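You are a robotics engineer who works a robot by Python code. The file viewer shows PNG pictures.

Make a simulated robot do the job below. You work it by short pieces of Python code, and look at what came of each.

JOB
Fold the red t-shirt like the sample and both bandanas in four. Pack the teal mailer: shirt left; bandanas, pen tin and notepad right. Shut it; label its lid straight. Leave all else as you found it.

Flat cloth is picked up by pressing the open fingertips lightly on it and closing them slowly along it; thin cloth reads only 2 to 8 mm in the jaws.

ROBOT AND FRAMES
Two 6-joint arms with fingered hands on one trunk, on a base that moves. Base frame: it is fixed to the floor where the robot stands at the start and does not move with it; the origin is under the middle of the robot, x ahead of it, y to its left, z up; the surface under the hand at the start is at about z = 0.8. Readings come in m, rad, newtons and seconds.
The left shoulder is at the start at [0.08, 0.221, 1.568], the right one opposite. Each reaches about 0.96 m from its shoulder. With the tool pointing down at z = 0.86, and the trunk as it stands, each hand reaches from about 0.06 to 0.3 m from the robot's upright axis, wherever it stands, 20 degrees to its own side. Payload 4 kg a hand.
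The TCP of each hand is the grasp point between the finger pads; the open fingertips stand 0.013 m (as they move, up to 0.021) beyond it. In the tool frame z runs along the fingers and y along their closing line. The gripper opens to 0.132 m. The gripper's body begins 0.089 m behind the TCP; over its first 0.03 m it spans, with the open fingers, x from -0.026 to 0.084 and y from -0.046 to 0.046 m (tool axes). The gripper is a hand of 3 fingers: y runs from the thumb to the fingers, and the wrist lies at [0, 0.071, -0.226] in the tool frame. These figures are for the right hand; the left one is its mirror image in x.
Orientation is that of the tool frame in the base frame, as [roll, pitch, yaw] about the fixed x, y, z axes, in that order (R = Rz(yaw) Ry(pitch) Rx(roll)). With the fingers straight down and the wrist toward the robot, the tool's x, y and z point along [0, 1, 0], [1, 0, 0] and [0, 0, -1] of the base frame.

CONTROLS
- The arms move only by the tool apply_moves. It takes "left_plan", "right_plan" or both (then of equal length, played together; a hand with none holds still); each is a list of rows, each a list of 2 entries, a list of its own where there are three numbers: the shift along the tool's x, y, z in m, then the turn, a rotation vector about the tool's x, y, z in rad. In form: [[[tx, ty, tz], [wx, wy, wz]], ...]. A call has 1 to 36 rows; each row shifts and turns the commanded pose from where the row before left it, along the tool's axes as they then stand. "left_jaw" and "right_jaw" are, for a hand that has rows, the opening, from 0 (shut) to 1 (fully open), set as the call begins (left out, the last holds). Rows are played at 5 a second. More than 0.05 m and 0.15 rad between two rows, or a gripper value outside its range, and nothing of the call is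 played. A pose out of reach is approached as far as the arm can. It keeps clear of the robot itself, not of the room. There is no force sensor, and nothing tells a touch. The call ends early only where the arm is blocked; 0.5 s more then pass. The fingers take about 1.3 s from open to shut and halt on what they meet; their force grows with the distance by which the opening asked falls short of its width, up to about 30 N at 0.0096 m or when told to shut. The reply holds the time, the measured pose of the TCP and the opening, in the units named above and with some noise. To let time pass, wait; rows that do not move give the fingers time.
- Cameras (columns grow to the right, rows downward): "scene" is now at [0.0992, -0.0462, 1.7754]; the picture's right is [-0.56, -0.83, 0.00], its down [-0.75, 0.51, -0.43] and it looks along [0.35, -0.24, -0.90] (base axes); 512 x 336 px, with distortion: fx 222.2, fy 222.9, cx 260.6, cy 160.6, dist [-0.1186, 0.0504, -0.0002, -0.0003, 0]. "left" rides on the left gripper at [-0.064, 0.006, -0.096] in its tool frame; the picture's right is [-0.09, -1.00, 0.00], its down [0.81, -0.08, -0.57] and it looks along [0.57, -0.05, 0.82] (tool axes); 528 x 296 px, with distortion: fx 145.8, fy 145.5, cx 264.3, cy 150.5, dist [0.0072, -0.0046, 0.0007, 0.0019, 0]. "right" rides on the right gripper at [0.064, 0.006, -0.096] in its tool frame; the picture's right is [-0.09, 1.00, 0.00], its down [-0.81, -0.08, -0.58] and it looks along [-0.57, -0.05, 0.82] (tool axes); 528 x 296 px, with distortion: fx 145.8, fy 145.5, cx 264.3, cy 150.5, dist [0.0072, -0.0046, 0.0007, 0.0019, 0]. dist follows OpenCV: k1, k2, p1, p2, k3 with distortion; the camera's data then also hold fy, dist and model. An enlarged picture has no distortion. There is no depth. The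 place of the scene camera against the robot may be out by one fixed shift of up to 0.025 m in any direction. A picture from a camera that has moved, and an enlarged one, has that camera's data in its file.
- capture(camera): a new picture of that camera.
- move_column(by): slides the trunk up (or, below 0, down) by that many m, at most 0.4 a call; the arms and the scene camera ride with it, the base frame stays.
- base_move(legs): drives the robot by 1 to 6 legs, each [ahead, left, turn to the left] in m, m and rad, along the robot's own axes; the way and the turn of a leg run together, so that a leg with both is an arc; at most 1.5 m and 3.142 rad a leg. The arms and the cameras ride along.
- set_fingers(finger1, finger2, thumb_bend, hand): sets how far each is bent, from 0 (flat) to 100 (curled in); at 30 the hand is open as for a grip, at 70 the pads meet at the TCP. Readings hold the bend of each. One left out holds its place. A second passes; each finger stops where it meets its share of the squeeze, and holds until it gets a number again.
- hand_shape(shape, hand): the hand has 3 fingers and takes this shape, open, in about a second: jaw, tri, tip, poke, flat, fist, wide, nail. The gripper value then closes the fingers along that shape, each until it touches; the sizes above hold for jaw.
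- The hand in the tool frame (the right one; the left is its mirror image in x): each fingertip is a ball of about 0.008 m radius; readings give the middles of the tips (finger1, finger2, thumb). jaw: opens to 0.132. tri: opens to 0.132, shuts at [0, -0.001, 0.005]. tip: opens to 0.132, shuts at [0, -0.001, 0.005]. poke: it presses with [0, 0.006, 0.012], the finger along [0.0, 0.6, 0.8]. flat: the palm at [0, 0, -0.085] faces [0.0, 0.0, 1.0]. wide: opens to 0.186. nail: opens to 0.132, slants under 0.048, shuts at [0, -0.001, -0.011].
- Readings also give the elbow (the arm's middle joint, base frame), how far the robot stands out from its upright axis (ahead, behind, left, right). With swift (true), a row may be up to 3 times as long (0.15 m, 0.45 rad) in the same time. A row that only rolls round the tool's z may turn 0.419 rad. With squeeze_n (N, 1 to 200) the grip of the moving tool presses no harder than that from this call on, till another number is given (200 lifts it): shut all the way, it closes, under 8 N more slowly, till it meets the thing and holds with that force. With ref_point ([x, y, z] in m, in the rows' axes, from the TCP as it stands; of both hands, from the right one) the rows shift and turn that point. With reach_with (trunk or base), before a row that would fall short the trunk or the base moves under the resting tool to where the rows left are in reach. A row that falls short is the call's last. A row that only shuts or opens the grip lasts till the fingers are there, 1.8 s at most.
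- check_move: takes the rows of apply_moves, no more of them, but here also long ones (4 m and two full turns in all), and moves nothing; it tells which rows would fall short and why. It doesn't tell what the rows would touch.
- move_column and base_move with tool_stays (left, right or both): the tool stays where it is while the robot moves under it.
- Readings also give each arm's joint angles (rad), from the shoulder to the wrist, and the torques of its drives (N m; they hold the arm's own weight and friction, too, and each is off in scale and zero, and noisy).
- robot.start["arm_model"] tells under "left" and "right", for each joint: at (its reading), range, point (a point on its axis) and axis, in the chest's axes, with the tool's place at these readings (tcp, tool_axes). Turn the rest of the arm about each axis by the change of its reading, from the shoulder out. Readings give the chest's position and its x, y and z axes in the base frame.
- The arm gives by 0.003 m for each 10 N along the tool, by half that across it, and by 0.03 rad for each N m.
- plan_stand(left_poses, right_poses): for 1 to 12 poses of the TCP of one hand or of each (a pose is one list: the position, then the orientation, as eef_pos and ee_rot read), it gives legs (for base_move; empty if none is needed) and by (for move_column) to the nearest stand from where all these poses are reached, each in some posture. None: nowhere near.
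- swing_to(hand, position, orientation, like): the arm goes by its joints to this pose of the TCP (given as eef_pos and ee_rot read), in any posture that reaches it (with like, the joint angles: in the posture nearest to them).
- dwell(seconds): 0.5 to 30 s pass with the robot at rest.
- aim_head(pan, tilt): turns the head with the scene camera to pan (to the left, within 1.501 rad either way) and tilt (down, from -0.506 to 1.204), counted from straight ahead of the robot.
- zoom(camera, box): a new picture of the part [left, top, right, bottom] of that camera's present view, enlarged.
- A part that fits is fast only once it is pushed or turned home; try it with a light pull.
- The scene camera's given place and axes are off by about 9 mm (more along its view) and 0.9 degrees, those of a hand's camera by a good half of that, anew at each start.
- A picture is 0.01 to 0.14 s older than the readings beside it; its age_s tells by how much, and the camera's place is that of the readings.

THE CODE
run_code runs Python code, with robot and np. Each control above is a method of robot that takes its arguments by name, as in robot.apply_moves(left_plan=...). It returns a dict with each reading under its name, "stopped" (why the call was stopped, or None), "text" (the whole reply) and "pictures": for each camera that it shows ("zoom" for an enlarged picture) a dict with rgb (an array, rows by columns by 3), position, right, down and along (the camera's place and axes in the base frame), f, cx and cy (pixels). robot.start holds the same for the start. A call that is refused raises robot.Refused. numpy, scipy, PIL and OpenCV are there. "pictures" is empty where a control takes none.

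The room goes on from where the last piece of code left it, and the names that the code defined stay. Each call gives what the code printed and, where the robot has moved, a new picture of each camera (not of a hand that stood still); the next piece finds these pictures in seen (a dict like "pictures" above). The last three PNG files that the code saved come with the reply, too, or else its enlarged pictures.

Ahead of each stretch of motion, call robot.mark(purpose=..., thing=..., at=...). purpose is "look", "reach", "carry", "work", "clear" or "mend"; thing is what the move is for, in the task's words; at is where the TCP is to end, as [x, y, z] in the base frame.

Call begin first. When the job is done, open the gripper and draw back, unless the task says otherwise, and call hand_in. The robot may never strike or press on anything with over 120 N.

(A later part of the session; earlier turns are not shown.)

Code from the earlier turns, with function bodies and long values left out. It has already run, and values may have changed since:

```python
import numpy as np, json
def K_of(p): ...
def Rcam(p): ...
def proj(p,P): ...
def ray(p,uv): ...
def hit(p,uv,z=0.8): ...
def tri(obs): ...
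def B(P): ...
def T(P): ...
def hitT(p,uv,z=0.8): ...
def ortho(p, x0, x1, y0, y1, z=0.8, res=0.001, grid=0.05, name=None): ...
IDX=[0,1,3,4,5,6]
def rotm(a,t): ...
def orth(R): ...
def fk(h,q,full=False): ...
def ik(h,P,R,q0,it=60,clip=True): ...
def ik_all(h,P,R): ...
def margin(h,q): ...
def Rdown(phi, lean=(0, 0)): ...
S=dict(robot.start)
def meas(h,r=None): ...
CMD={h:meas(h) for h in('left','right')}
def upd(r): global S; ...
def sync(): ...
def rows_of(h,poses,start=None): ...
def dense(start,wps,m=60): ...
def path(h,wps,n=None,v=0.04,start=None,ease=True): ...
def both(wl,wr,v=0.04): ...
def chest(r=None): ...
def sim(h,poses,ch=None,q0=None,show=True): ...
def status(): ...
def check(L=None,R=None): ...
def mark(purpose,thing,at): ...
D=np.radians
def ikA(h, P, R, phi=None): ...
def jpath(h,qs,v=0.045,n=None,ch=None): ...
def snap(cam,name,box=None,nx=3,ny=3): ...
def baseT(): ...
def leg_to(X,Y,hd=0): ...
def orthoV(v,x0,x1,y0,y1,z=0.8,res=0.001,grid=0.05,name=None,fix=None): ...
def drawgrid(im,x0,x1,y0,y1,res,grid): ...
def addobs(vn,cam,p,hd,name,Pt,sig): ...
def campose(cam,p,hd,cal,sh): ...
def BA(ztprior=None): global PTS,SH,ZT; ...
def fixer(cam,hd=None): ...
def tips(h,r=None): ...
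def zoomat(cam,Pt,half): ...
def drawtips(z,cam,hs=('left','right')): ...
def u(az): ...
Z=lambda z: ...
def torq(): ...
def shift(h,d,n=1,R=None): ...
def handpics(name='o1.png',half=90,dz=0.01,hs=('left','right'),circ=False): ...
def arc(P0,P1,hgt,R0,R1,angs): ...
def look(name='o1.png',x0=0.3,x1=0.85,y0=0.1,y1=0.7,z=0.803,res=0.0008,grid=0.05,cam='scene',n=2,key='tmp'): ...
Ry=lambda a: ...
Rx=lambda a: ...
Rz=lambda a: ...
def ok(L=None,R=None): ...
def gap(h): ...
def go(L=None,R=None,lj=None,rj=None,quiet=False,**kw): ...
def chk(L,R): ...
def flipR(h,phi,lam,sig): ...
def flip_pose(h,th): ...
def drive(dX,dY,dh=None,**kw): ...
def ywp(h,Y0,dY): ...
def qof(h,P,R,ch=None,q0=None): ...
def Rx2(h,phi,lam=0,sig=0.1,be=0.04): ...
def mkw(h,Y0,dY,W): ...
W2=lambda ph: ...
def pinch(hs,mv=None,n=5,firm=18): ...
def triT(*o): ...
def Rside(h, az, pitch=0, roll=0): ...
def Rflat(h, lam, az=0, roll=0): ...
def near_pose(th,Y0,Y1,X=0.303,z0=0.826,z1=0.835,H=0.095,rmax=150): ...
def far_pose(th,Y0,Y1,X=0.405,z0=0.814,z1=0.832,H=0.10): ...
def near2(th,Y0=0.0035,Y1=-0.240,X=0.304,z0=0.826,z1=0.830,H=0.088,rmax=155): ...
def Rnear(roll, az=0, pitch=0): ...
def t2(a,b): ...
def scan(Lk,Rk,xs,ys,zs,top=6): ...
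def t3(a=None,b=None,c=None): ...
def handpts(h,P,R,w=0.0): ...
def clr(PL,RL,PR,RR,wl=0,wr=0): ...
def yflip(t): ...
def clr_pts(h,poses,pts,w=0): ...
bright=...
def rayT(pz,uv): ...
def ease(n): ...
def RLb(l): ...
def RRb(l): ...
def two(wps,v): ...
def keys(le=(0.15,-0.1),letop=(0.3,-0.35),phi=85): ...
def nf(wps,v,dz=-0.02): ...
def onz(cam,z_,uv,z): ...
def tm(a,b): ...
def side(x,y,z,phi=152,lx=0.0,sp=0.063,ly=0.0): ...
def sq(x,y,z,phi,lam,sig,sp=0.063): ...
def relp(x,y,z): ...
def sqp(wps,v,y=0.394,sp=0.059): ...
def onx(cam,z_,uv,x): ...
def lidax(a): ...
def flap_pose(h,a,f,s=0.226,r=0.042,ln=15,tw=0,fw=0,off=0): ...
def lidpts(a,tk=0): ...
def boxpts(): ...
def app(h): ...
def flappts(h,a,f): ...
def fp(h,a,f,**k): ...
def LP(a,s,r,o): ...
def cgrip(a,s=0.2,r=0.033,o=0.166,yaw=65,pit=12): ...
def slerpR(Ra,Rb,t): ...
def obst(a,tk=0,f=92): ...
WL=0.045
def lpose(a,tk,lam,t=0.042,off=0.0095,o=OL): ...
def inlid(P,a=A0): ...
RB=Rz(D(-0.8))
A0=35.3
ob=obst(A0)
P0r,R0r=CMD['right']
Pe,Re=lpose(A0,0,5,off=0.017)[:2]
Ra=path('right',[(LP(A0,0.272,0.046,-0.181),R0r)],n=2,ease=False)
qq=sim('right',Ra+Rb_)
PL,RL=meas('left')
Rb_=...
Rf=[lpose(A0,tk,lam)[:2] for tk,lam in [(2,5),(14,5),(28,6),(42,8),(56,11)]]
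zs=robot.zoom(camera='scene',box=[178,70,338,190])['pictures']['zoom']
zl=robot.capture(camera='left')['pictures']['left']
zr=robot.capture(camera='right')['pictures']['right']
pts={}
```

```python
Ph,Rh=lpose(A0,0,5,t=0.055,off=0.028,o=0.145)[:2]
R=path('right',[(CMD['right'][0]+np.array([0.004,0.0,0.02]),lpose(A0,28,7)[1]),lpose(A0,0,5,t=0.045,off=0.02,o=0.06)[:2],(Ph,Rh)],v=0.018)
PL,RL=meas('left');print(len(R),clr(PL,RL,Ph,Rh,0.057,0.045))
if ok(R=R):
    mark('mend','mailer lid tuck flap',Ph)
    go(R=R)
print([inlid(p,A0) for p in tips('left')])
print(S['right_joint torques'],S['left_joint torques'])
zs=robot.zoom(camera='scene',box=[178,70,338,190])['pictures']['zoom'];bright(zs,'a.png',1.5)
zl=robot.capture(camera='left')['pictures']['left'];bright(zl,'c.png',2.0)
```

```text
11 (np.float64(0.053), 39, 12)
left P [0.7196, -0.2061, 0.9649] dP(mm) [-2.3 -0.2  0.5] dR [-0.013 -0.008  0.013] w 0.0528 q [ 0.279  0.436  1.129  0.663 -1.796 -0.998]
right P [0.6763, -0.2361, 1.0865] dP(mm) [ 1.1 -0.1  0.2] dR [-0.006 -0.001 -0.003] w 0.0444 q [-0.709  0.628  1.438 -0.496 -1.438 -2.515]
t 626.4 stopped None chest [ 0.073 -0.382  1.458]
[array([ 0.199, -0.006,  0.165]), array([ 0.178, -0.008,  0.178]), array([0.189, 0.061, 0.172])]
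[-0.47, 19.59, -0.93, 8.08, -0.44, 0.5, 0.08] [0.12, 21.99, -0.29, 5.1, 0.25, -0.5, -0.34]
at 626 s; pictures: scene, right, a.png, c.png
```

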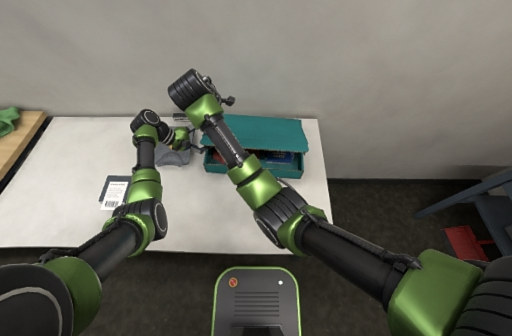

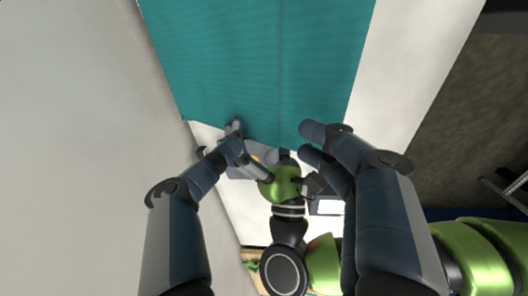

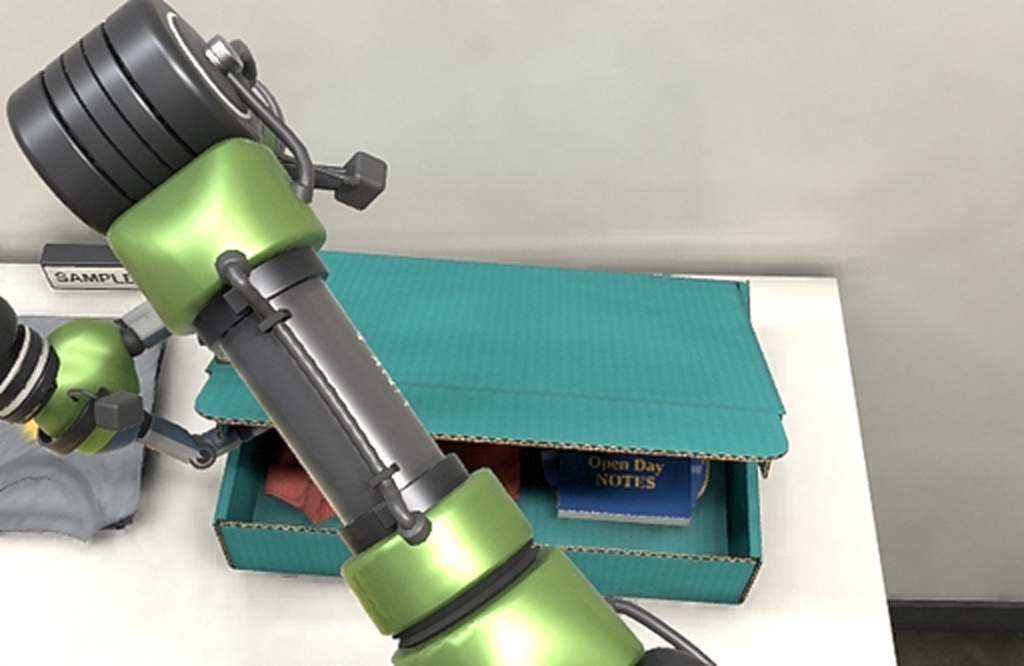

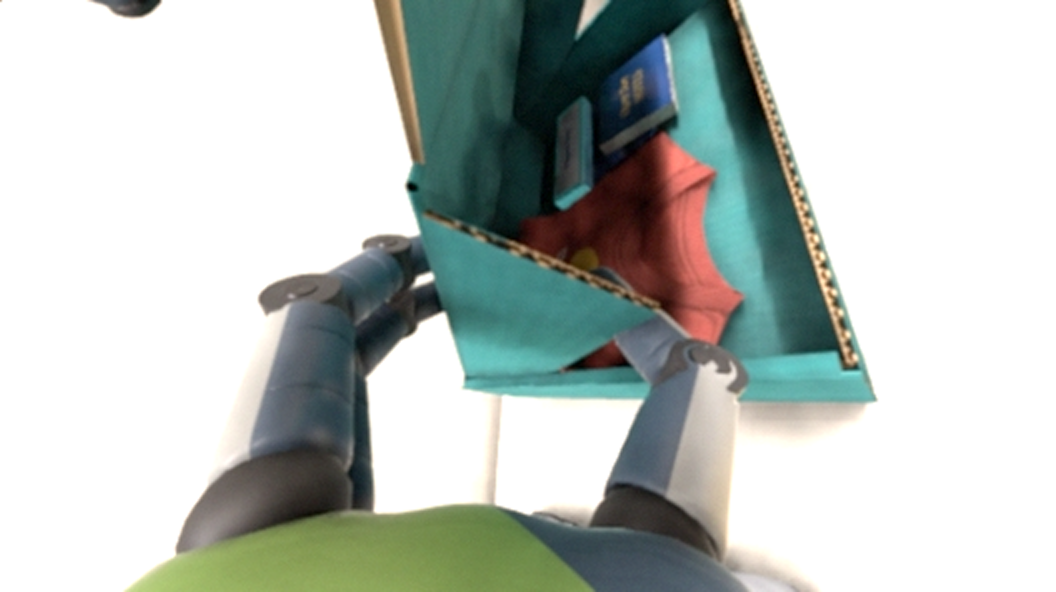

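```python
for nm,a_,c_ in [('lidcornerL',(205,368),(412,186)),('FLtop',(215,524),(860,369)),('FLbot',(232,568),(876,400))]:
    print(nm,end=' ');pts[nm]=t3(a_,None,c_)
print(onz('scene',zs,(762/2,561/2),0.872),onz('scene',zs,(742/2,604/2),0.799),onz('scene',zs,(749/2,281/2),0.872))
zr=robot.capture(camera='right')['pictures']['right'];bright(zr,'b.png',1.2)
```

```text
lidcornerL [ 0.675 -0.189  1.018] [array([0.4, 0.6]), array([-2.5,  1.2])]
FLtop [ 0.633 -0.172  0.885] [array([-0.1,  0.1]), array([-0.3, -0.2])]
FLbot [ 0.635 -0.169  0.811] [array([-0.3,  0.2]), array([-0.7, -0.5])]
[ 0.613 -0.57   0.872] [ 0.613 -0.568  0.799] [ 0.877 -0.585  0.872]
at 626 s; pictures: b.png
```

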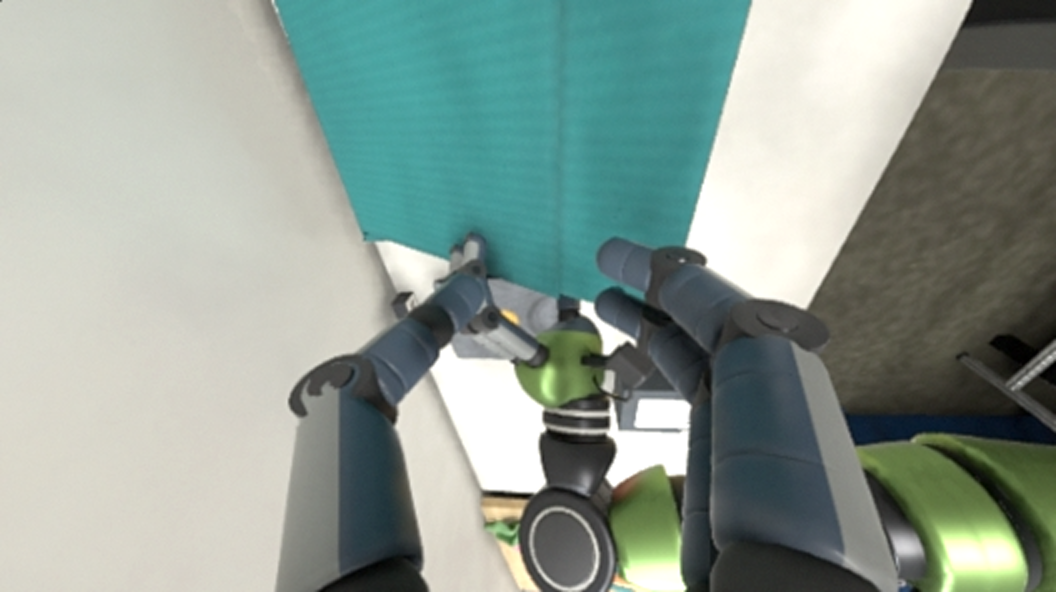

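```python
Pl,Rl=CMD['left']
mark('mend','teal mailer',Pl+np.array([-0.008,0.004,-0.015]))
go(L=path('left',[(Pl+np.array([-0.008,0.004,-0.015]),Rz(D(1.2))@Rx(D(-1.8))@Rl)],n=3))
zs=robot.zoom(camera='scene',box=[178,70,338,190])['pictures']['zoom'];bright(zs,'a.png',1.5)
zl=robot.capture(camera='left')['pictures']['left'];bright(zl,'c.png',2.0)
zr=robot.zoom(camera='right',box=[160,60,400,220])['pictures']['zoom'];bright(zr,'b.png',1.2)
```

```text
left P [0.7125, -0.2029, 0.9506] dP(mm) [-1.4 -1.1  1.2] dR [-0.016 -0.009  0.008] w 0.0521 q [ 0.297  0.421  1.096  0.691 -1.766 -1.025]
right P [0.6768, -0.236, 1.0868] dP(mm) [1.7 0.  0.5] dR [-0.004 -0.001 -0.003] w 0.0444 q [-0.707  0.628  1.438 -0.496 -1.436 -2.515]
t 627.5 stopped None chest [ 0.072 -0.383  1.46 ]
at 627 s; pictures: scene, left, a.png, c.png, b.png
```

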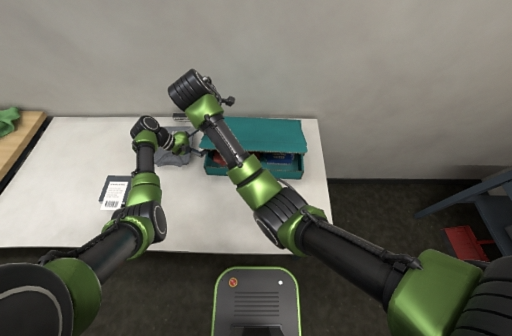

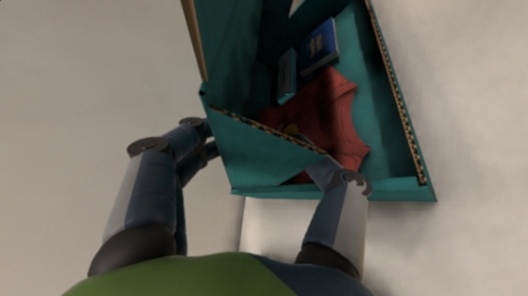

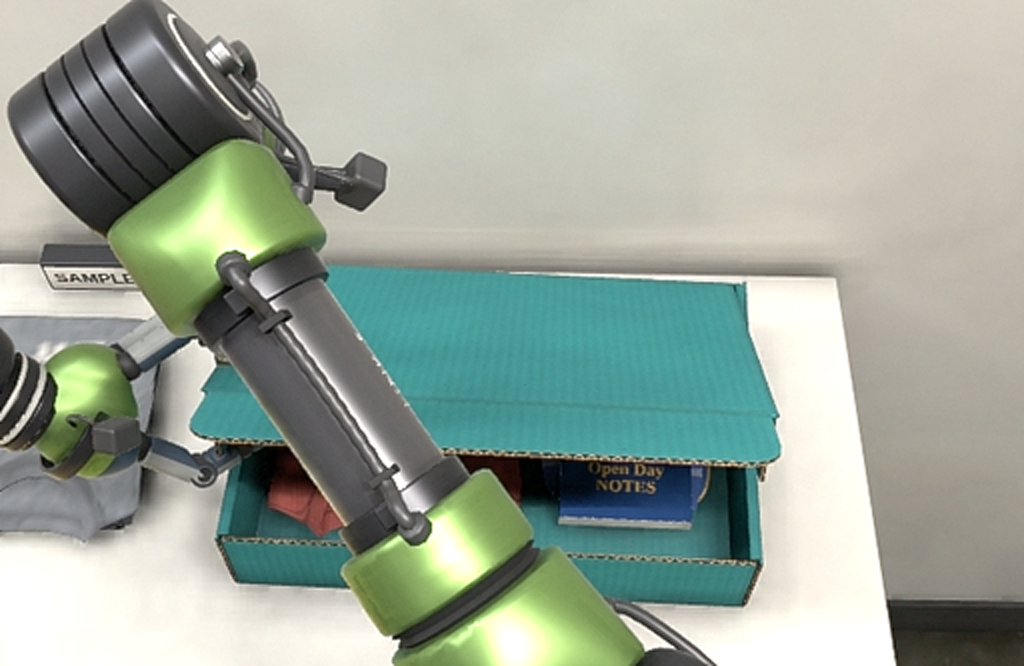

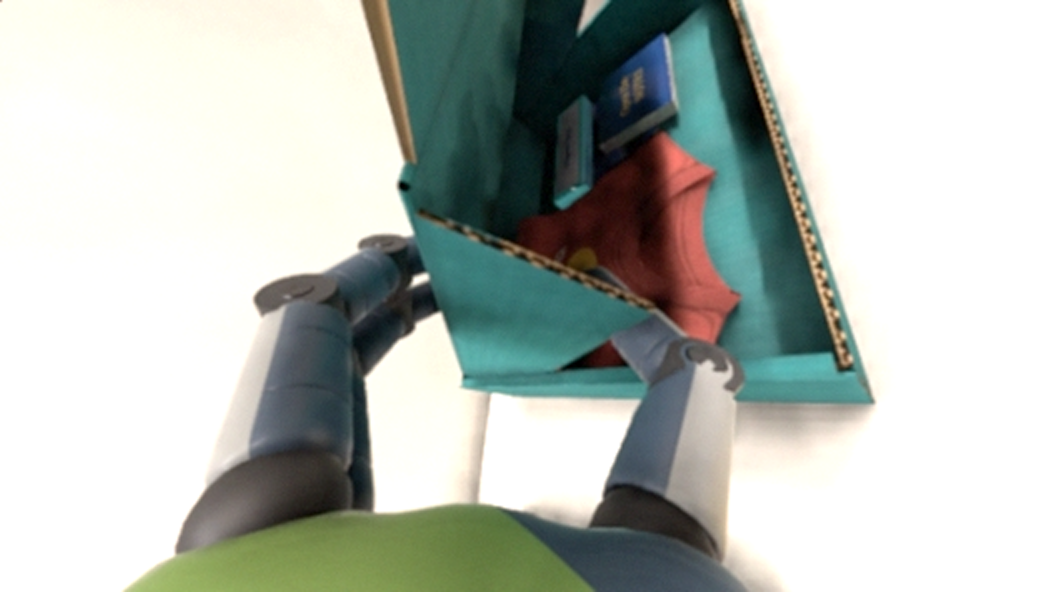

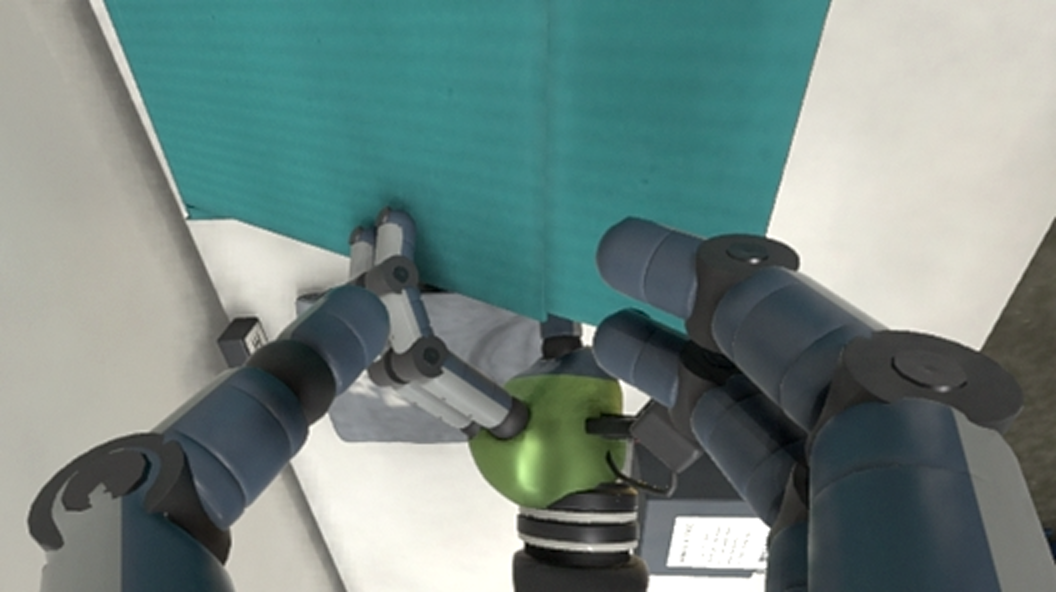

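```python
pts['lc']=t3((201,391),(543,320),(403,186))
pts['FL']=t3((218,540),None,(855,369));t3((236,583),None,(873,402))
pts['BL']=t3(None,(187,217),(465,386))
pts['FR']=onz('scene',zs,(762/2,564/2),0.872);pts['BR']=onz('scene',zs,(746/2,283/2),0.872);print(pts['FR'],pts['BR'])
yaw=np.mean([np.degrees(np.arctan2(-(pts['FL']-pts['FR'])[0],(pts['FL']-pts['FR'])[1])),np.degrees(np.arctan2((pts['BR']-pts['FR'])[1],(pts['BR']-pts['FR'])[0]))]);print(yaw)
RB=Rz(D(yaw));oL=RB@np.array([0,1.,0])
OB=(pts['FL']+pts['FR'])/2+RB@np.array([0.2645,0,0]);OB[2]=0.872;print(OB)
d=pts['lc']-OB;A0=np.degrees(np.arctan2(d[2]-0.002,-(d@RB[:,0])));print(A0,inlid(pts['lc'],A0),[inlid(p,A0) for p in tips('left')],[inlid(p,A0) for p in tips('right')])
```

```text
[ 0.665 -0.184  1.006] [array([-0.4, -0.1]), array([ 0.3, -1.1]), array([-1.4,  0.4])]
[ 0.626 -0.173  0.874] [array([-0.,  0.]), array([-0., -0.])]
[ 0.627 -0.172  0.801] [array([-0.,  0.]), array([-0.1, -0. ])]
[ 0.893 -0.184  0.869] [array([ 0.7, -1.6]), array([-0.9,  0.8])]
[ 0.61  -0.571  0.872] [ 0.875 -0.583  0.872]
-2.4526981716170315
[ 0.882 -0.383  0.872]
30.416817775047527 [ 0.262 -0.002  0.19 ] [array([ 0.198, -0.009,  0.164]), array([ 0.177, -0.008,  0.177]), array([0.194, 0.059, 0.169])] [array([ 0.313, -0.056,  0.126]), array([ 0.313, -0.055,  0.15 ]), array([ 0.264, -0.093,  0.139])]
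at 627 s; pictures: none, as the robot has not moved
```

```python
bx_=boxpts();ob=obst(A0);e_,n_=lidax(A0)
Pm,Rm=meas('left');piv=LP(A0,0.207,0.062,0.19)
for ang in (18,25):
    Q=rotm(oL,D(ang));Rn_=Q@Rm;Pn=piv+Q@(Pm-piv)+0.004*e_-0.004*n_+0.002*oL
    for w in (0.06,0.066,0.075):
        tp=[Pn+Rn_@np.array(v) for v in([-0.012,w/2+0.008,0.005],[0.012,w/2+0.008,0.005],[0,-w/2-0.009,0.004])]
        print(ang,w,[inlid(p,A0) for p in tp])
    print(qof('left',Pn,Rn_))
    for tk,lam,t in [(4,3,0.057),(20,4,0.055),(40,8,0.053),(60,14,0.051),(80,21,0.049),(100,26,0.046),(115,27,0.044)]:
        P,R,th,s=lpose(A0,tk,lam,t=t,o=0.14);print('  ',tk,lam,'thumb %.4f s %.3f'%(th,s),clr(Pn,Rn_,P,R,0.06,0.045),np.round(qof('right',P,R),2))
```

```text
18 0.06 [array([ 0.177, -0.014,  0.166]), array([ 0.159, -0.005,  0.179]), array([0.198, 0.061, 0.17 ])]
18 0.066 [array([ 0.176, -0.017,  0.166]), array([ 0.158, -0.008,  0.179]), array([0.2  , 0.064, 0.17 ])]
18 0.075 [array([ 0.174, -0.021,  0.166]), array([ 0.156, -0.012,  0.179]), array([0.201, 0.068, 0.17 ])]
[ 0.268  0.604  0.809  0.633 -1.896 -0.869]
   4 3 thumb 0.0396 s 0.269 (np.float64(0.05), 39, 12) [-0.73  0.56  1.43 -0.5  -1.42 -2.44]
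   20 4 thumb 0.0252 s 0.267 (np.float64(0.054), 39, 12) [-0.74  0.53  1.44 -0.52 -1.39 -2.42]
   40 8 thumb 0.0117 s 0.261 (np.float64(0.057), 39, 26) [-0.76  0.48  1.45 -0.59 -1.32 -2.37]
   60 14 thumb 0.0040 s 0.252 (np.float64(0.054), 39, 36) [-0.79  0.43  1.45 -0.69 -1.22 -2.29]
   80 21 thumb 0.0019 s 0.242 (np.float64(0.047), 39, 36) [-0.81  0.39  1.43 -0.82 -1.12 -2.19]
   100 26 thumb 0.0047 s 0.230 (np.float64(0.037), 12, 24) [-0.82  0.38  1.39 -0.93 -1.04 -2.11]
   115 27 thumb 0.0083 s 0.220 (np.float64(0.028), 12, 24) [-0.8   0.39  1.36 -0.95 -1.01 -2.08]
25 0.06 [array([ 0.168, -0.009,  0.166]), array([0.151, 0.001, 0.179]), array([0.199, 0.062, 0.17 ])]
25 0.066 [array([ 0.167, -0.012,  0.166]), array([ 0.15 , -0.001,  0.179]), array([0.2  , 0.065, 0.17 ])]
25 0.075 [array([ 0.165, -0.016,  0.166]), array([ 0.148, -0.005,  0.179]), array([0.203, 0.069, 0.17 ])]
[ 0.259  0.701  0.626  0.61  -1.912 -0.835]
   4 3 thumb 0.0396 s 0.269 (np.float64(0.054), 39, 24) [-0.73  0.56  1.43 -0.5  -1.42 -2.44]
   20 4 thumb 0.0252 s 0.267 (np.float64(0.054), 39, 25) [-0.74  0.53  1.44 -0.52 -1.39 -2.42]
   40 8 thumb 0.0117 s 0.261 (np.float64(0.055), 39, 27) [-0.76  0.48  1.45 -0.59 -1.32 -2.37]
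   60 14 thumb 0.0040 s 0.252 (np.float64(0.055), 39, 30) [-0.79  0.43  1.45 -0.69 -1.22 -2.29]
   80 21 thumb 0.0019 s 0.242 (np.float64(0.052), 39, 36) [-0.81  0.39  1.43 -0.82 -1.12 -2.19]
   100 26 thumb 0.0047 s 0.230 (np.float64(0.041), 27, 12) [-0.82  0.38  1.39 -0.93 -1.04 -2.11]
   115 27 thumb 0.0083 s 0.220 (np.float64(0.034), 27, 12) [-0.8   0.39  1.36 -0.95 -1.01 -2.08]
at 627 s; pictures: none, as the robot has not moved
```

```python
Q=rotm(oL,D(20));Rn_=Q@Rm;Pn=piv+Q@(Pm-piv)+0.004*e_-0.005*n_+0.002*oL+np.array([0.0015,0.001,-0.001])
L=path('left',[(Pn,Rn_)],n=4)
OL=0.14
def lam_for(a,tk,t,th=0.0125,lo=3):
    for lam in np.arange(lo,60,0.5):
        if lpose(a,tk,lam,t=t,o=OL)[2]>=th:return lam
def tt(tk):return 0.057-0.013*tk/115
print([(tk,lam_for(A0,tk,tt(tk))) for tk in (4,20,40,60,80,100,115)])
R=path('right',[lpose(A0,4,4,t=0.057,off=0.017,o=OL)[:2]],n=4)
if ok(L,R):
    mark('mend','mailer lid',Pn)
    go(L,R,lj=0.073/0.132,quiet=True);print([inlid(p,A0) for p in tips('left')])
    go(L=shift('left',[0,0,0],1),lj=0,squeeze_n=22)
    print([inlid(p,A0) for p in tips('left')],[inlid(p,A0) for p in tips('right')])
    print(S['right_joint torques'],S['left_joint torques'])
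zs=robot.zoom(camera='scene',box=[178,70,338,190])['pictures']['zoom'];bright(zs,'a.png',1.5)
zl=robot.capture(camera='left')['pictures']['left'];bright(zl,'c.png',2.0)
```

```text
[(4, np.float64(3.0)), (20, np.float64(3.0)), (40, np.float64(9.0)), (60, np.float64(25.5)), (80, np.float64(39.5)), (100, np.float64(42.5)), (115, np.float64(35.5))]
[array([ 0.173, -0.013,  0.166]), array([ 0.152, -0.012,  0.179]), array([0.199, 0.065, 0.17 ])]
left P [0.7191, -0.2027, 0.9423] dP(mm) [-1.4 -2.5 -0.9] dR [-0.012 -0.025  0.012] w 0.0617 q [ 0.274  0.59   0.827  0.648 -1.906 -0.855]
right P [0.6486, -0.2327, 1.0534] dP(mm) [-0.3  0.6  0.5] dR [-0.005  0.002  0.005] w 0.044 q [-0.74   0.564  1.454 -0.517 -1.435 -2.452]
t 630.5 stopped None chest [ 0.071 -0.382  1.46 ]
[array([ 0.175, -0.011,  0.165]), array([ 0.153, -0.011,  0.179]), array([0.196, 0.059, 0.17 ])] [array([ 0.321, -0.014,  0.129]), array([ 0.321, -0.013,  0.153]), array([ 0.271, -0.049,  0.14 ])]
[-0.37, 17.92, -1.09, 7.32, -0.4, 0.08, -0.04] [1.66, 24.83, 0.2, 4.13, -0.09, -0.65, 0.17]
at 631 s; pictures: scene, right, left, a.png, c.png
```

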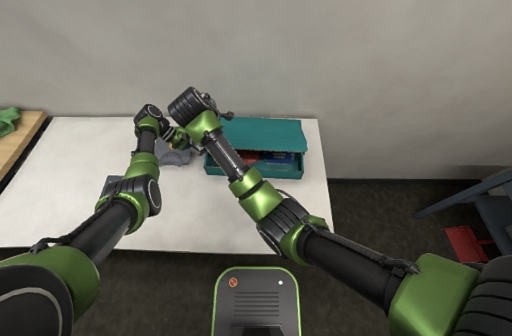

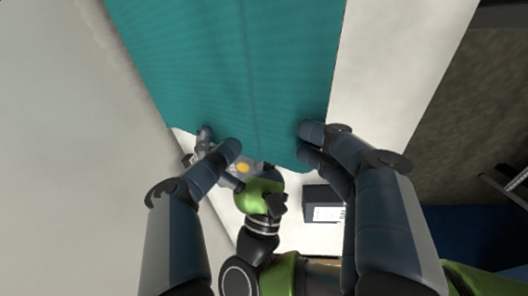

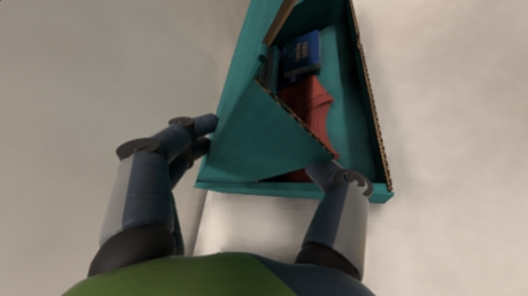

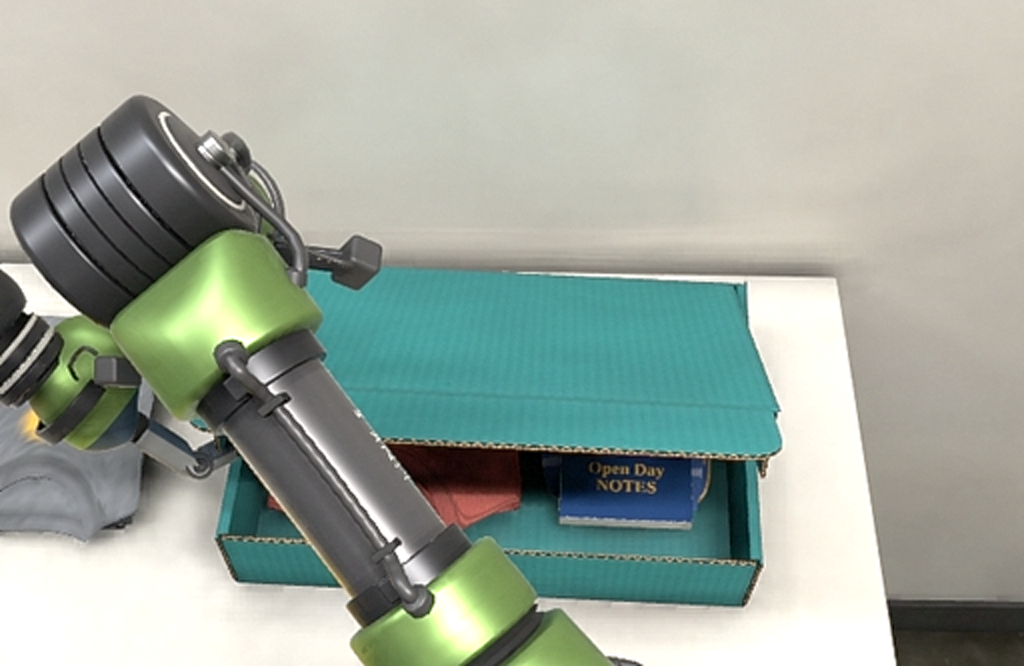

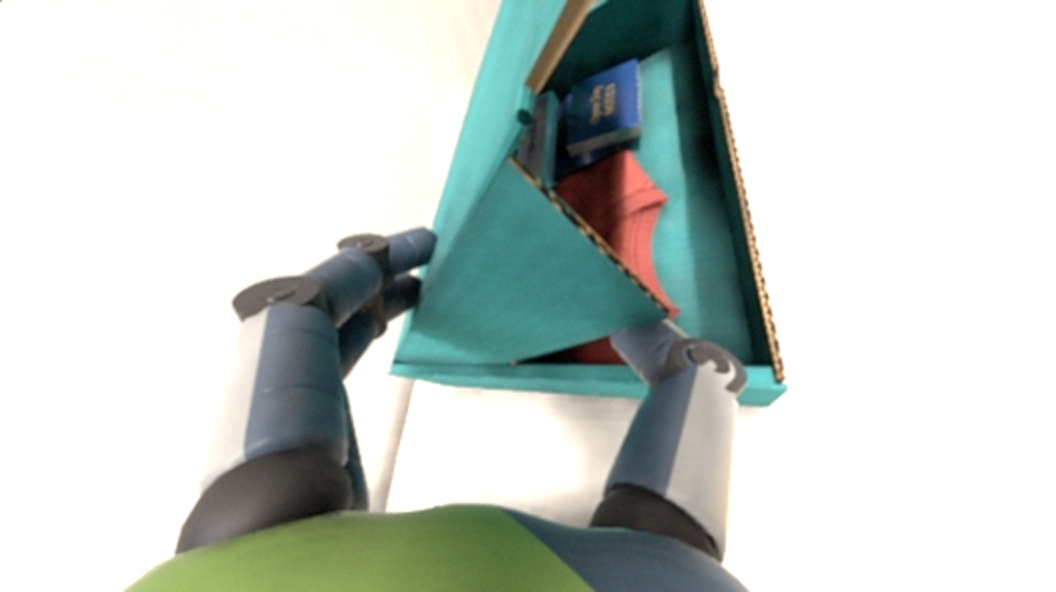

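```python
A0=31.0;WL=0.055;DL=WL+0.017
def tt(tk):return 0.056-0.012*tk/115
print([(tk,float(lam_for(A0,tk,tt(tk),0.0135))) for tk in (4,20,40,60,70,80,90,100,115,125)])
K=[(3,4,0.013),(10,5,0.0095),(20,7,0.0095),(32,10,0.009),(44,14,0.009),(56,18,0.009),(64,20.5,0.009)]
R=[lpose(A0,tk,lam,t=tt(tk),off=off,o=OL)[:2] for tk,lam,off in K]
if ok(R=R):
    mark('work','mailer lid tuck flap',lpose(A0,115,25,t=0.044,o=OL)[0])
    go(R=R,rj=WL/0.132)
    print([inlid(p,A0) for p in tips('left')],[inlid(p,A0) for p in tips('right')])
    print(S['right_joint torques'],S['left_joint torques'])
zs=robot.zoom(camera='scene',box=[178,70,338,190])['pictures']['zoom'];bright(zs,'a.png',1.5)
zl=robot.capture(camera='left')['pictures']['left'];bright(zl,'c.png',2.0)
```

```text
[(4, 3.0), (20, 3.0), (40, 3.0), (60, 15.5), (70, 20.5), (80, 24.0), (90, 26.0), (100, 25.5), (115, 22.0), (125, 18.0)]
left P [0.7202, -0.2024, 0.9411] dP(mm) [-0.3 -2.2 -2.1] dR [-0.016 -0.032  0.013] w 0.0615 q [ 0.274  0.592  0.82   0.649 -1.897 -0.864]
right P [0.6486, -0.2316, 1.0091] dP(mm) [-0.3  1.6  3.7] dR [-0.002  0.009  0.002] w 0.0551 q [-0.82   0.398  1.492 -0.792 -1.182 -2.248]
t 632.5 stopped None chest [ 0.071 -0.382  1.46 ]
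[array([ 0.174, -0.009,  0.165]), array([ 0.152, -0.009,  0.178]), array([0.194, 0.061, 0.17 ])] [array([0.296, 0.038, 0.129]), array([0.295, 0.039, 0.154]), array([ 0.25 , -0.019,  0.142])]
[0.47, 11.5, -0.99, 5.11, -0.61, 0.08, -0.07] [1.23, 28.61, -0.31, 5.7, 0.94, -1.61, -0.35]
at 632 s; pictures: scene, right, a.png, c.png
```

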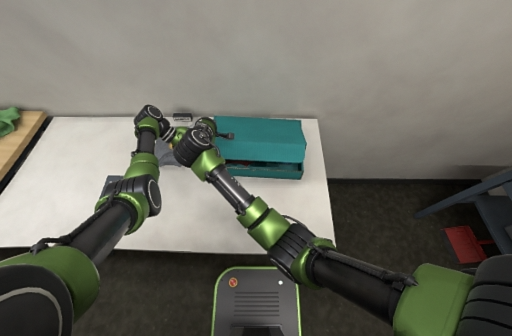

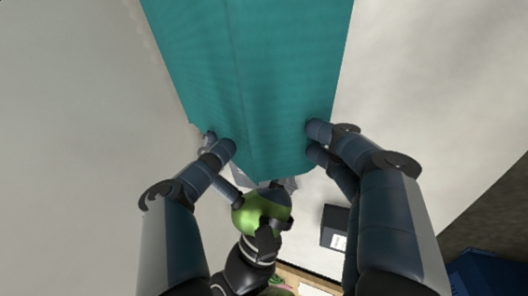

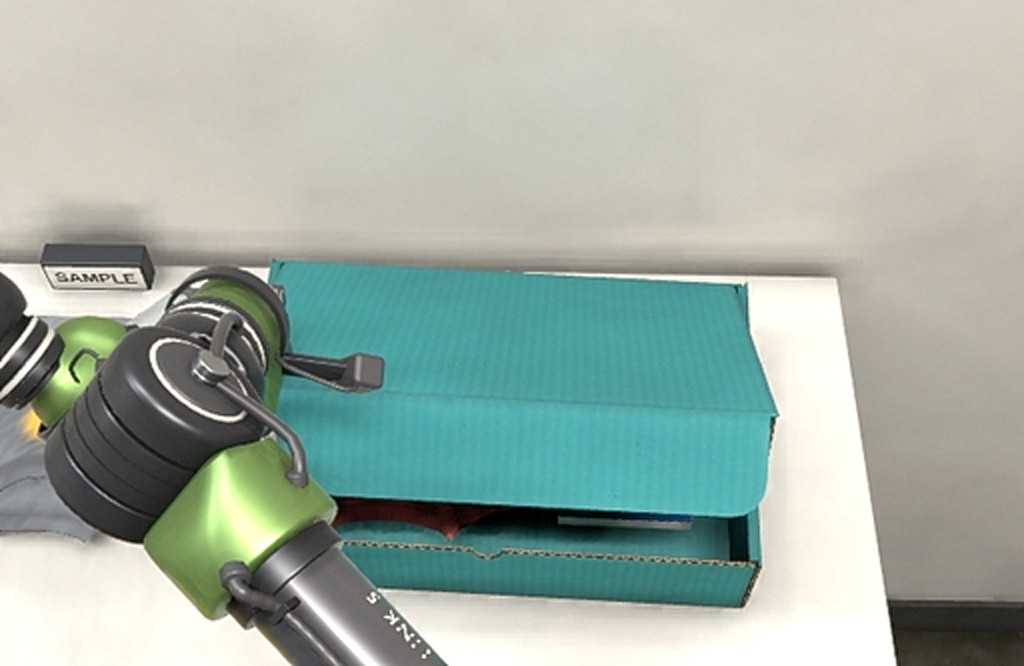

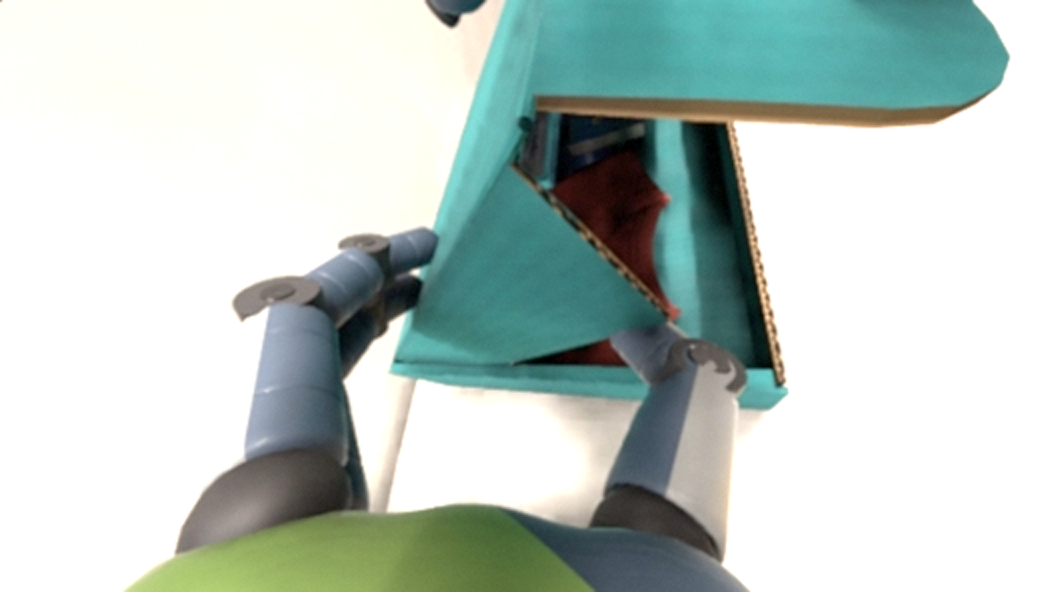

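```python
A0=30.7
K=[(72,22),(83,24),(94,25),(104,24),(113,22),(120,20)]
R=[lpose(A0,tk,lam,t=tt(tk),off=0.0085,o=OL)[:2] for tk,lam in K]
PL,RL=meas('left');print([clr(PL,RL,P,R_,0.06,WL) for P,R_ in R[-2:]])
if ok(R=R):
    go(R=R)
    print([inlid(p,A0) for p in tips('left')],[inlid(p,A0) for p in tips('right')])
    print(S['right_joint torques'],S['left_joint torques'])
zs=robot.zoom(camera='scene',box=[178,70,338,190])['pictures']['zoom'];bright(zs,'a.png',1.5)
zl=robot.capture(camera='left')['pictures']['left'];bright(zl,'c.png',2.0)
```

```text
[(np.float64(0.022), 12, 24), (np.float64(0.017), 12, 24)]
left P [0.7221, -0.2028, 0.9437] dP(mm) [ 1.6 -2.6  0.5] dR [-0.013 -0.027  0.014] w 0.0614 q [ 0.272  0.597  0.82   0.649 -1.904 -0.857]
right P [0.6852, -0.2346, 0.9812] dP(mm) [-0.4  0.2  1.3] dR [0.003 0.006 0.001] w 0.0565 q [-0.768  0.457  1.321 -0.796 -1.07  -2.197]
t 634.3 stopped None chest [ 0.071 -0.382  1.46 ]
[array([ 0.173, -0.013,  0.165]), array([ 0.152, -0.012,  0.178]), array([0.194, 0.057, 0.17 ])] [array([0.252, 0.043, 0.128]), array([0.251, 0.043, 0.152]), array([ 0.205, -0.013,  0.14 ])]
[1.66, 15.82, -1.04, 6.71, -0.79, 0.51, 0.04] [1.39, 23.88, -0.3, 4.66, 0.43, -1.88, -0.25]
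at 634 s; pictures: scene, right, a.png, c.png
```

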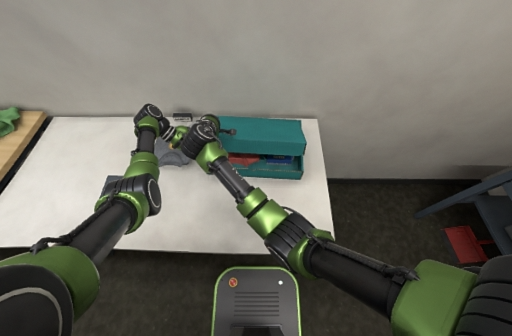

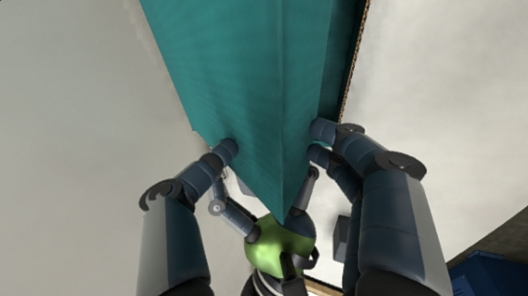

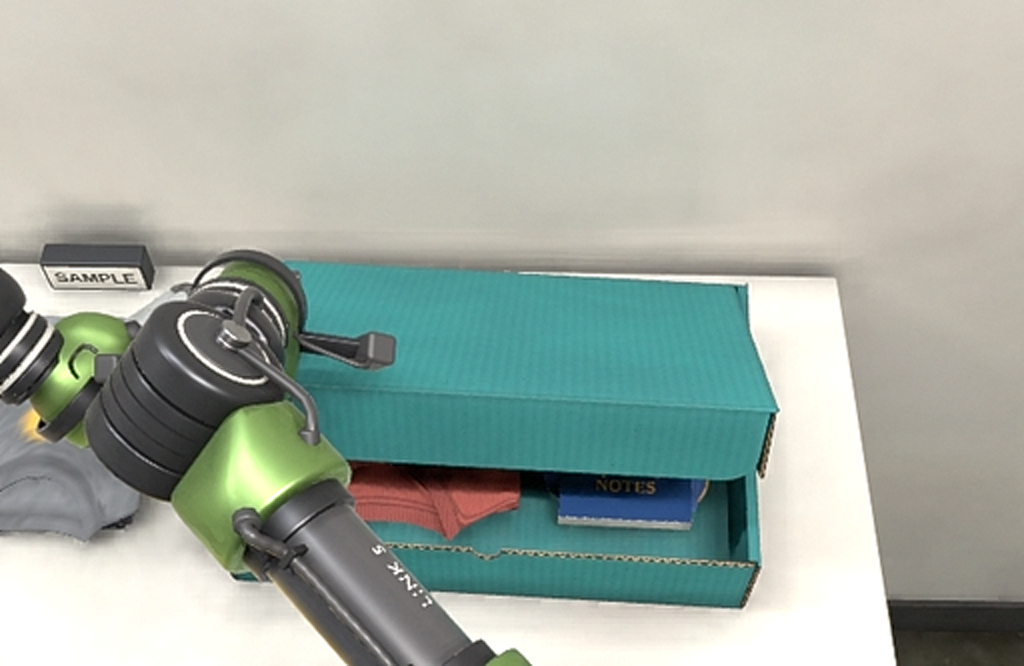

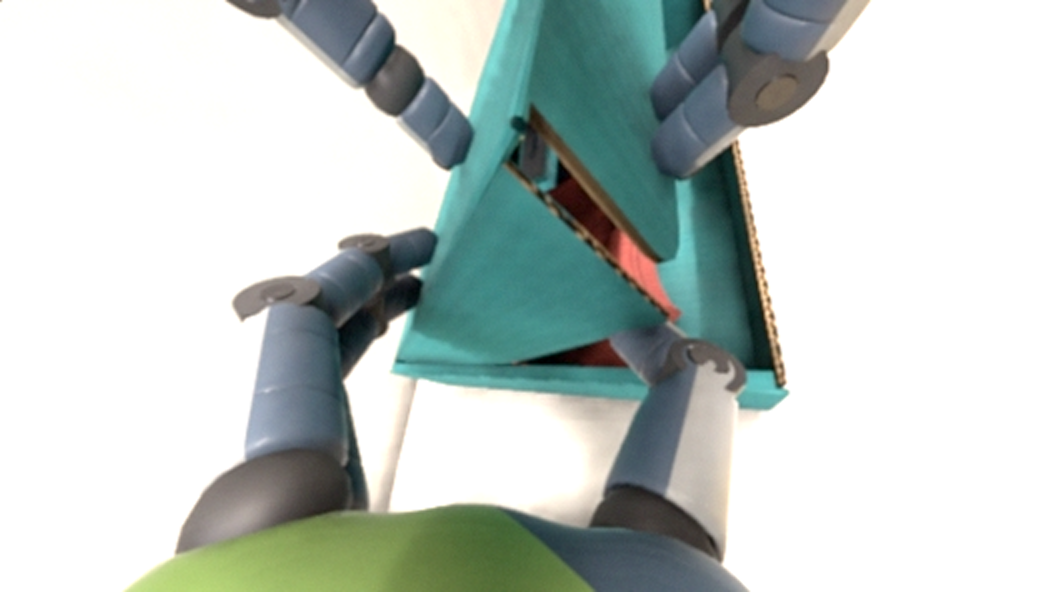

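```python
Pl,Rl=CMD['left']
mark('clear','mailer lid',Pl-0.06*Rl[:,2]+np.array([0,0.01,0]))
Pr,Rr=CMD['right']
go(L=shift('left',[0,0,0],2),R=path('right',[(Pr+0.002*Rr[:,1],Rr)],n=2,ease=False),lj=0.098/0.132,quiet=True)
print([inlid(p,A0) for p in tips('left')])
L=path('left',[(Pl+np.array([-0.022,0.052,0.004]),rotm(oL,D(-8))@Rl)],n=4)
print(clr_pts('left',L,bx_,0.098))
if ok(L=L):go(L=L)
print([inlid(p,A0) for p in tips('right')])
zs=robot.zoom(camera='scene',box=[178,70,338,190])['pictures']['zoom'];bright(zs,'a.png',1.5)
zl=robot.capture(camera='left')['pictures']['left'];bright(zl,'c.png',2.0)
```

```text
[array([ 0.168, -0.025,  0.166]), array([ 0.146, -0.024,  0.179]), array([0.205, 0.079, 0.169])]
0.024
left P [0.6961, -0.1493, 0.9461] dP(mm) [-2.4 -1.1 -1.1] dR [-0.003  0.002  0.003] w 0.0978 q [ 0.382  0.513  0.963  0.618 -1.937 -0.991]
right P [0.6838, -0.2345, 0.9796] dP(mm) [0.2 0.3 0.4] dR [ 0.002 -0.001 -0.003] w 0.0568 q [-0.768  0.452  1.319 -0.803 -1.061 -2.189]
t 637.0 stopped None chest [ 0.072 -0.383  1.46 ]
[array([0.251, 0.044, 0.128]), array([0.251, 0.045, 0.152]), array([ 0.205, -0.013,  0.14 ])]
at 637 s; pictures: scene, left, a.png, c.png
```

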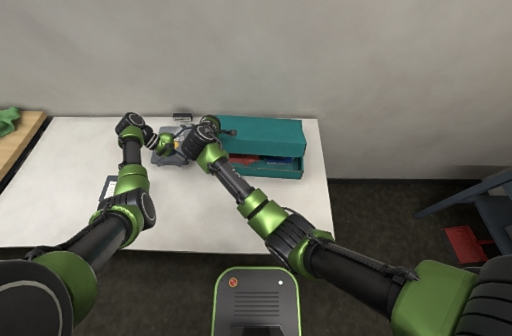

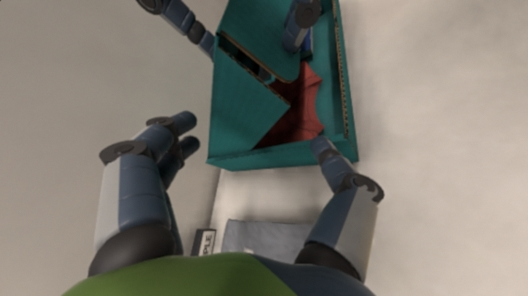

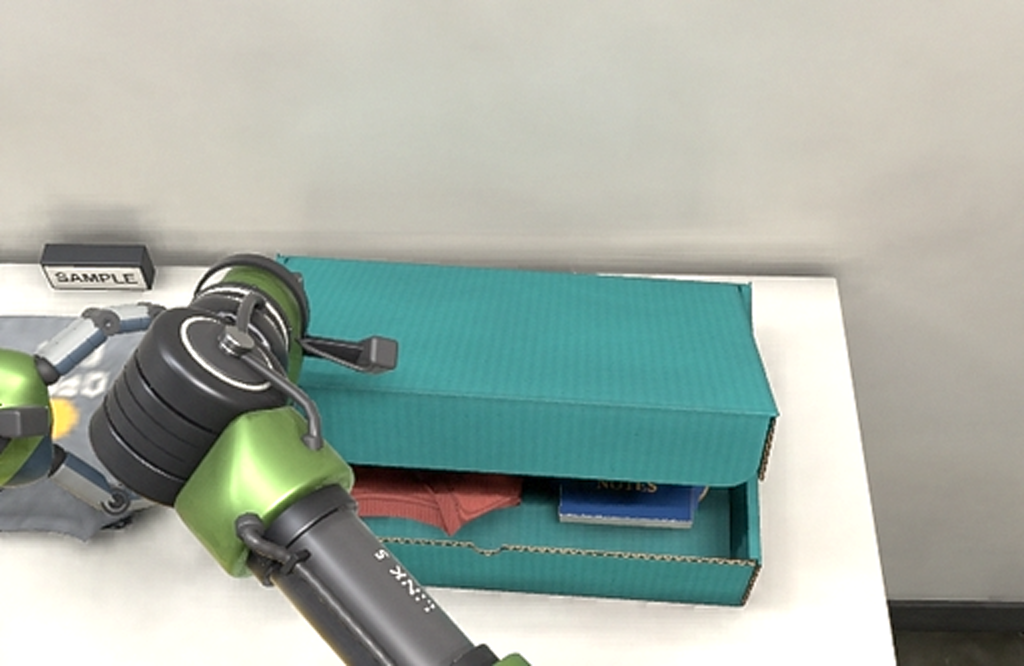

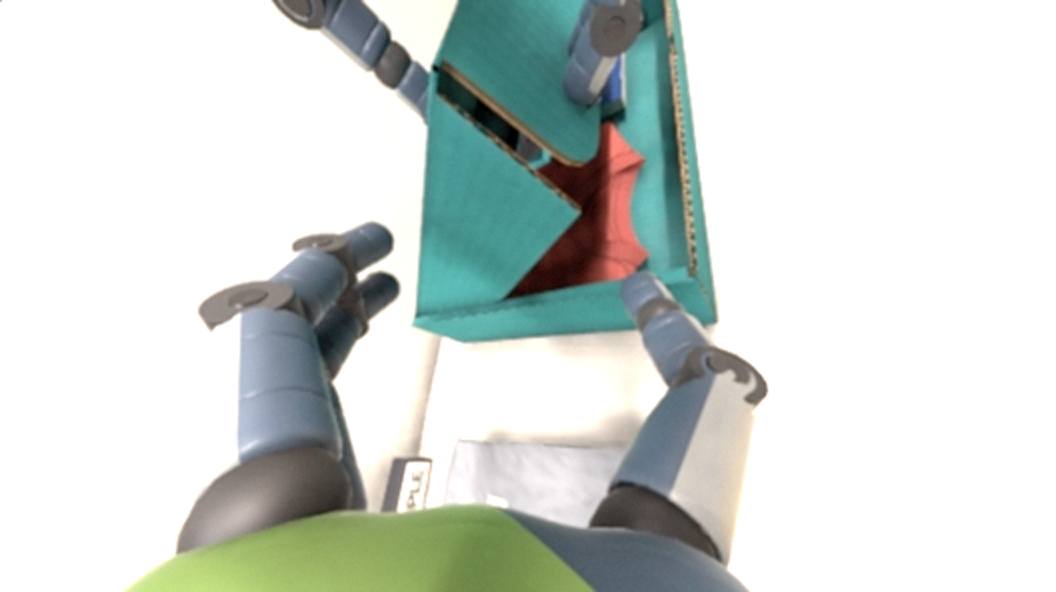

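```python
BL=t3((275,255),None,(413,322));BL2=onz('scene',zs,(275/2,255/2),0.872);BR=onz('scene',zs,(751/2,283/2),0.872);FR=onz('scene',zs,(762/2,563/2),0.872);NO=onz('scene',zs,(488/2,546/2),0.872)
print(BL2,BR,FR,NO)
yaw=np.degrees(np.arctan2(-(NO-FR)[0],(NO-FR)[1]));print(yaw,np.degrees(np.arctan2((BR-FR)[1],(BR-FR)[0])),np.degrees(np.arctan2(-(BL2-BR)[0],(BL2-BR)[1])))
yaw=-3.3;RB=Rz(D(yaw));oL=RB@np.array([0,1.,0]);OB=NO+RB@np.array([0.2645,0,0]);print(OB)
def ono(cam,z_,uv,o):
    o_,d_=rayT(fixer(cam)(z_),(uv[0]/2,uv[1]/2));t=(o-(o_-OB)@oL)/(d_@oL);P=o_+t*d_-OB;return np.round([P@RB[:,0],P[2]],4)
for nm,uv,o in [('lidcorner',(435,69),0.189),('tuck root',(445,67),0.182),('tuck side',(548,152),0.182),('flapcorner',(580,211),0.19),('wall front',(692,268),0.192),('BL',(413,322),0.2)]:print(nm,ono('left',zl,uv,o))
print([np.round([(p-OB)@RB[:,0],(p-OB)[2]],4) for p in tips('right')])
```

```text
[ 0.894 -0.188  0.877] [array([0.7, 0.9]), array([-0.9,  0.4])]
[ 0.9   -0.186  0.872] [ 0.875 -0.587  0.872] [ 0.611 -0.57   0.872] [ 0.623 -0.37   0.872]
-3.544739956739781 -3.5693226796648454 -3.6256526034422496
[ 0.887 -0.385  0.872]
lidcorner [-0.225  0.135]
tuck root [-0.223  0.132]
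tuck side [-0.232  0.091]
flapcorner [-0.232  0.064]
wall front [-0.262 -0.002]
BL [-0.019  0.011]
[array([-0.246,  0.09 ]), array([-0.246,  0.09 ]), array([-0.177,  0.116])]
at 637 s; pictures: none, as the robot has not moved
```

```python
RB=Rz(D(-3.55));oL=RB@np.array([0,1.,0]);OB=np.array([0.887,-0.386,0.872]);bx_=boxpts()
Pv,Rv=CMD['right'];Av=30.6
def vpose(a):
    Q=rotm(oL,-D(Av-a));return OB+Q@(Pv-OB),Q@Rv
R=[vpose(a) for a in (29,26,22.5,19,16.5,15.5)]
print(R[-1][0]);sim('right',R)
if ok(R=R):
    mark('work','mailer lid',vpose(12)[0])
    go(R=R)
zs=robot.zoom(camera='scene',box=[178,70,338,190])['pictures']['zoom'];bright(zs,'a.png',1.5)
zl=robot.zoom(camera='left',box=[190,20,400,180])['pictures']['zoom'];bright(zl,'c.png',2.0)
```

```text
[ 0.663 -0.233  0.92 ]
right n 6 err 0.0000 margin 0.85 q_end [-0.857  0.34   1.182 -1.278 -0.912 -1.717]
left P [0.6963, -0.1497, 0.946] dP(mm) [-2.2 -1.5 -1.2] dR [-0.003  0.002  0.001] w 0.0978 q [ 0.382  0.515  0.96   0.618 -1.937 -0.991]
right P [0.6633, -0.2342, 0.9216] dP(mm) [ 0.2 -0.7  1.4] dR [-0.001  0.002 -0.005] w 0.0572 q [-0.864  0.335  1.196 -1.276 -0.925 -1.723]
t 639.0 stopped None chest [ 0.072 -0.383  1.46 ]
at 639 s; pictures: scene, right, a.png, c.png
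```

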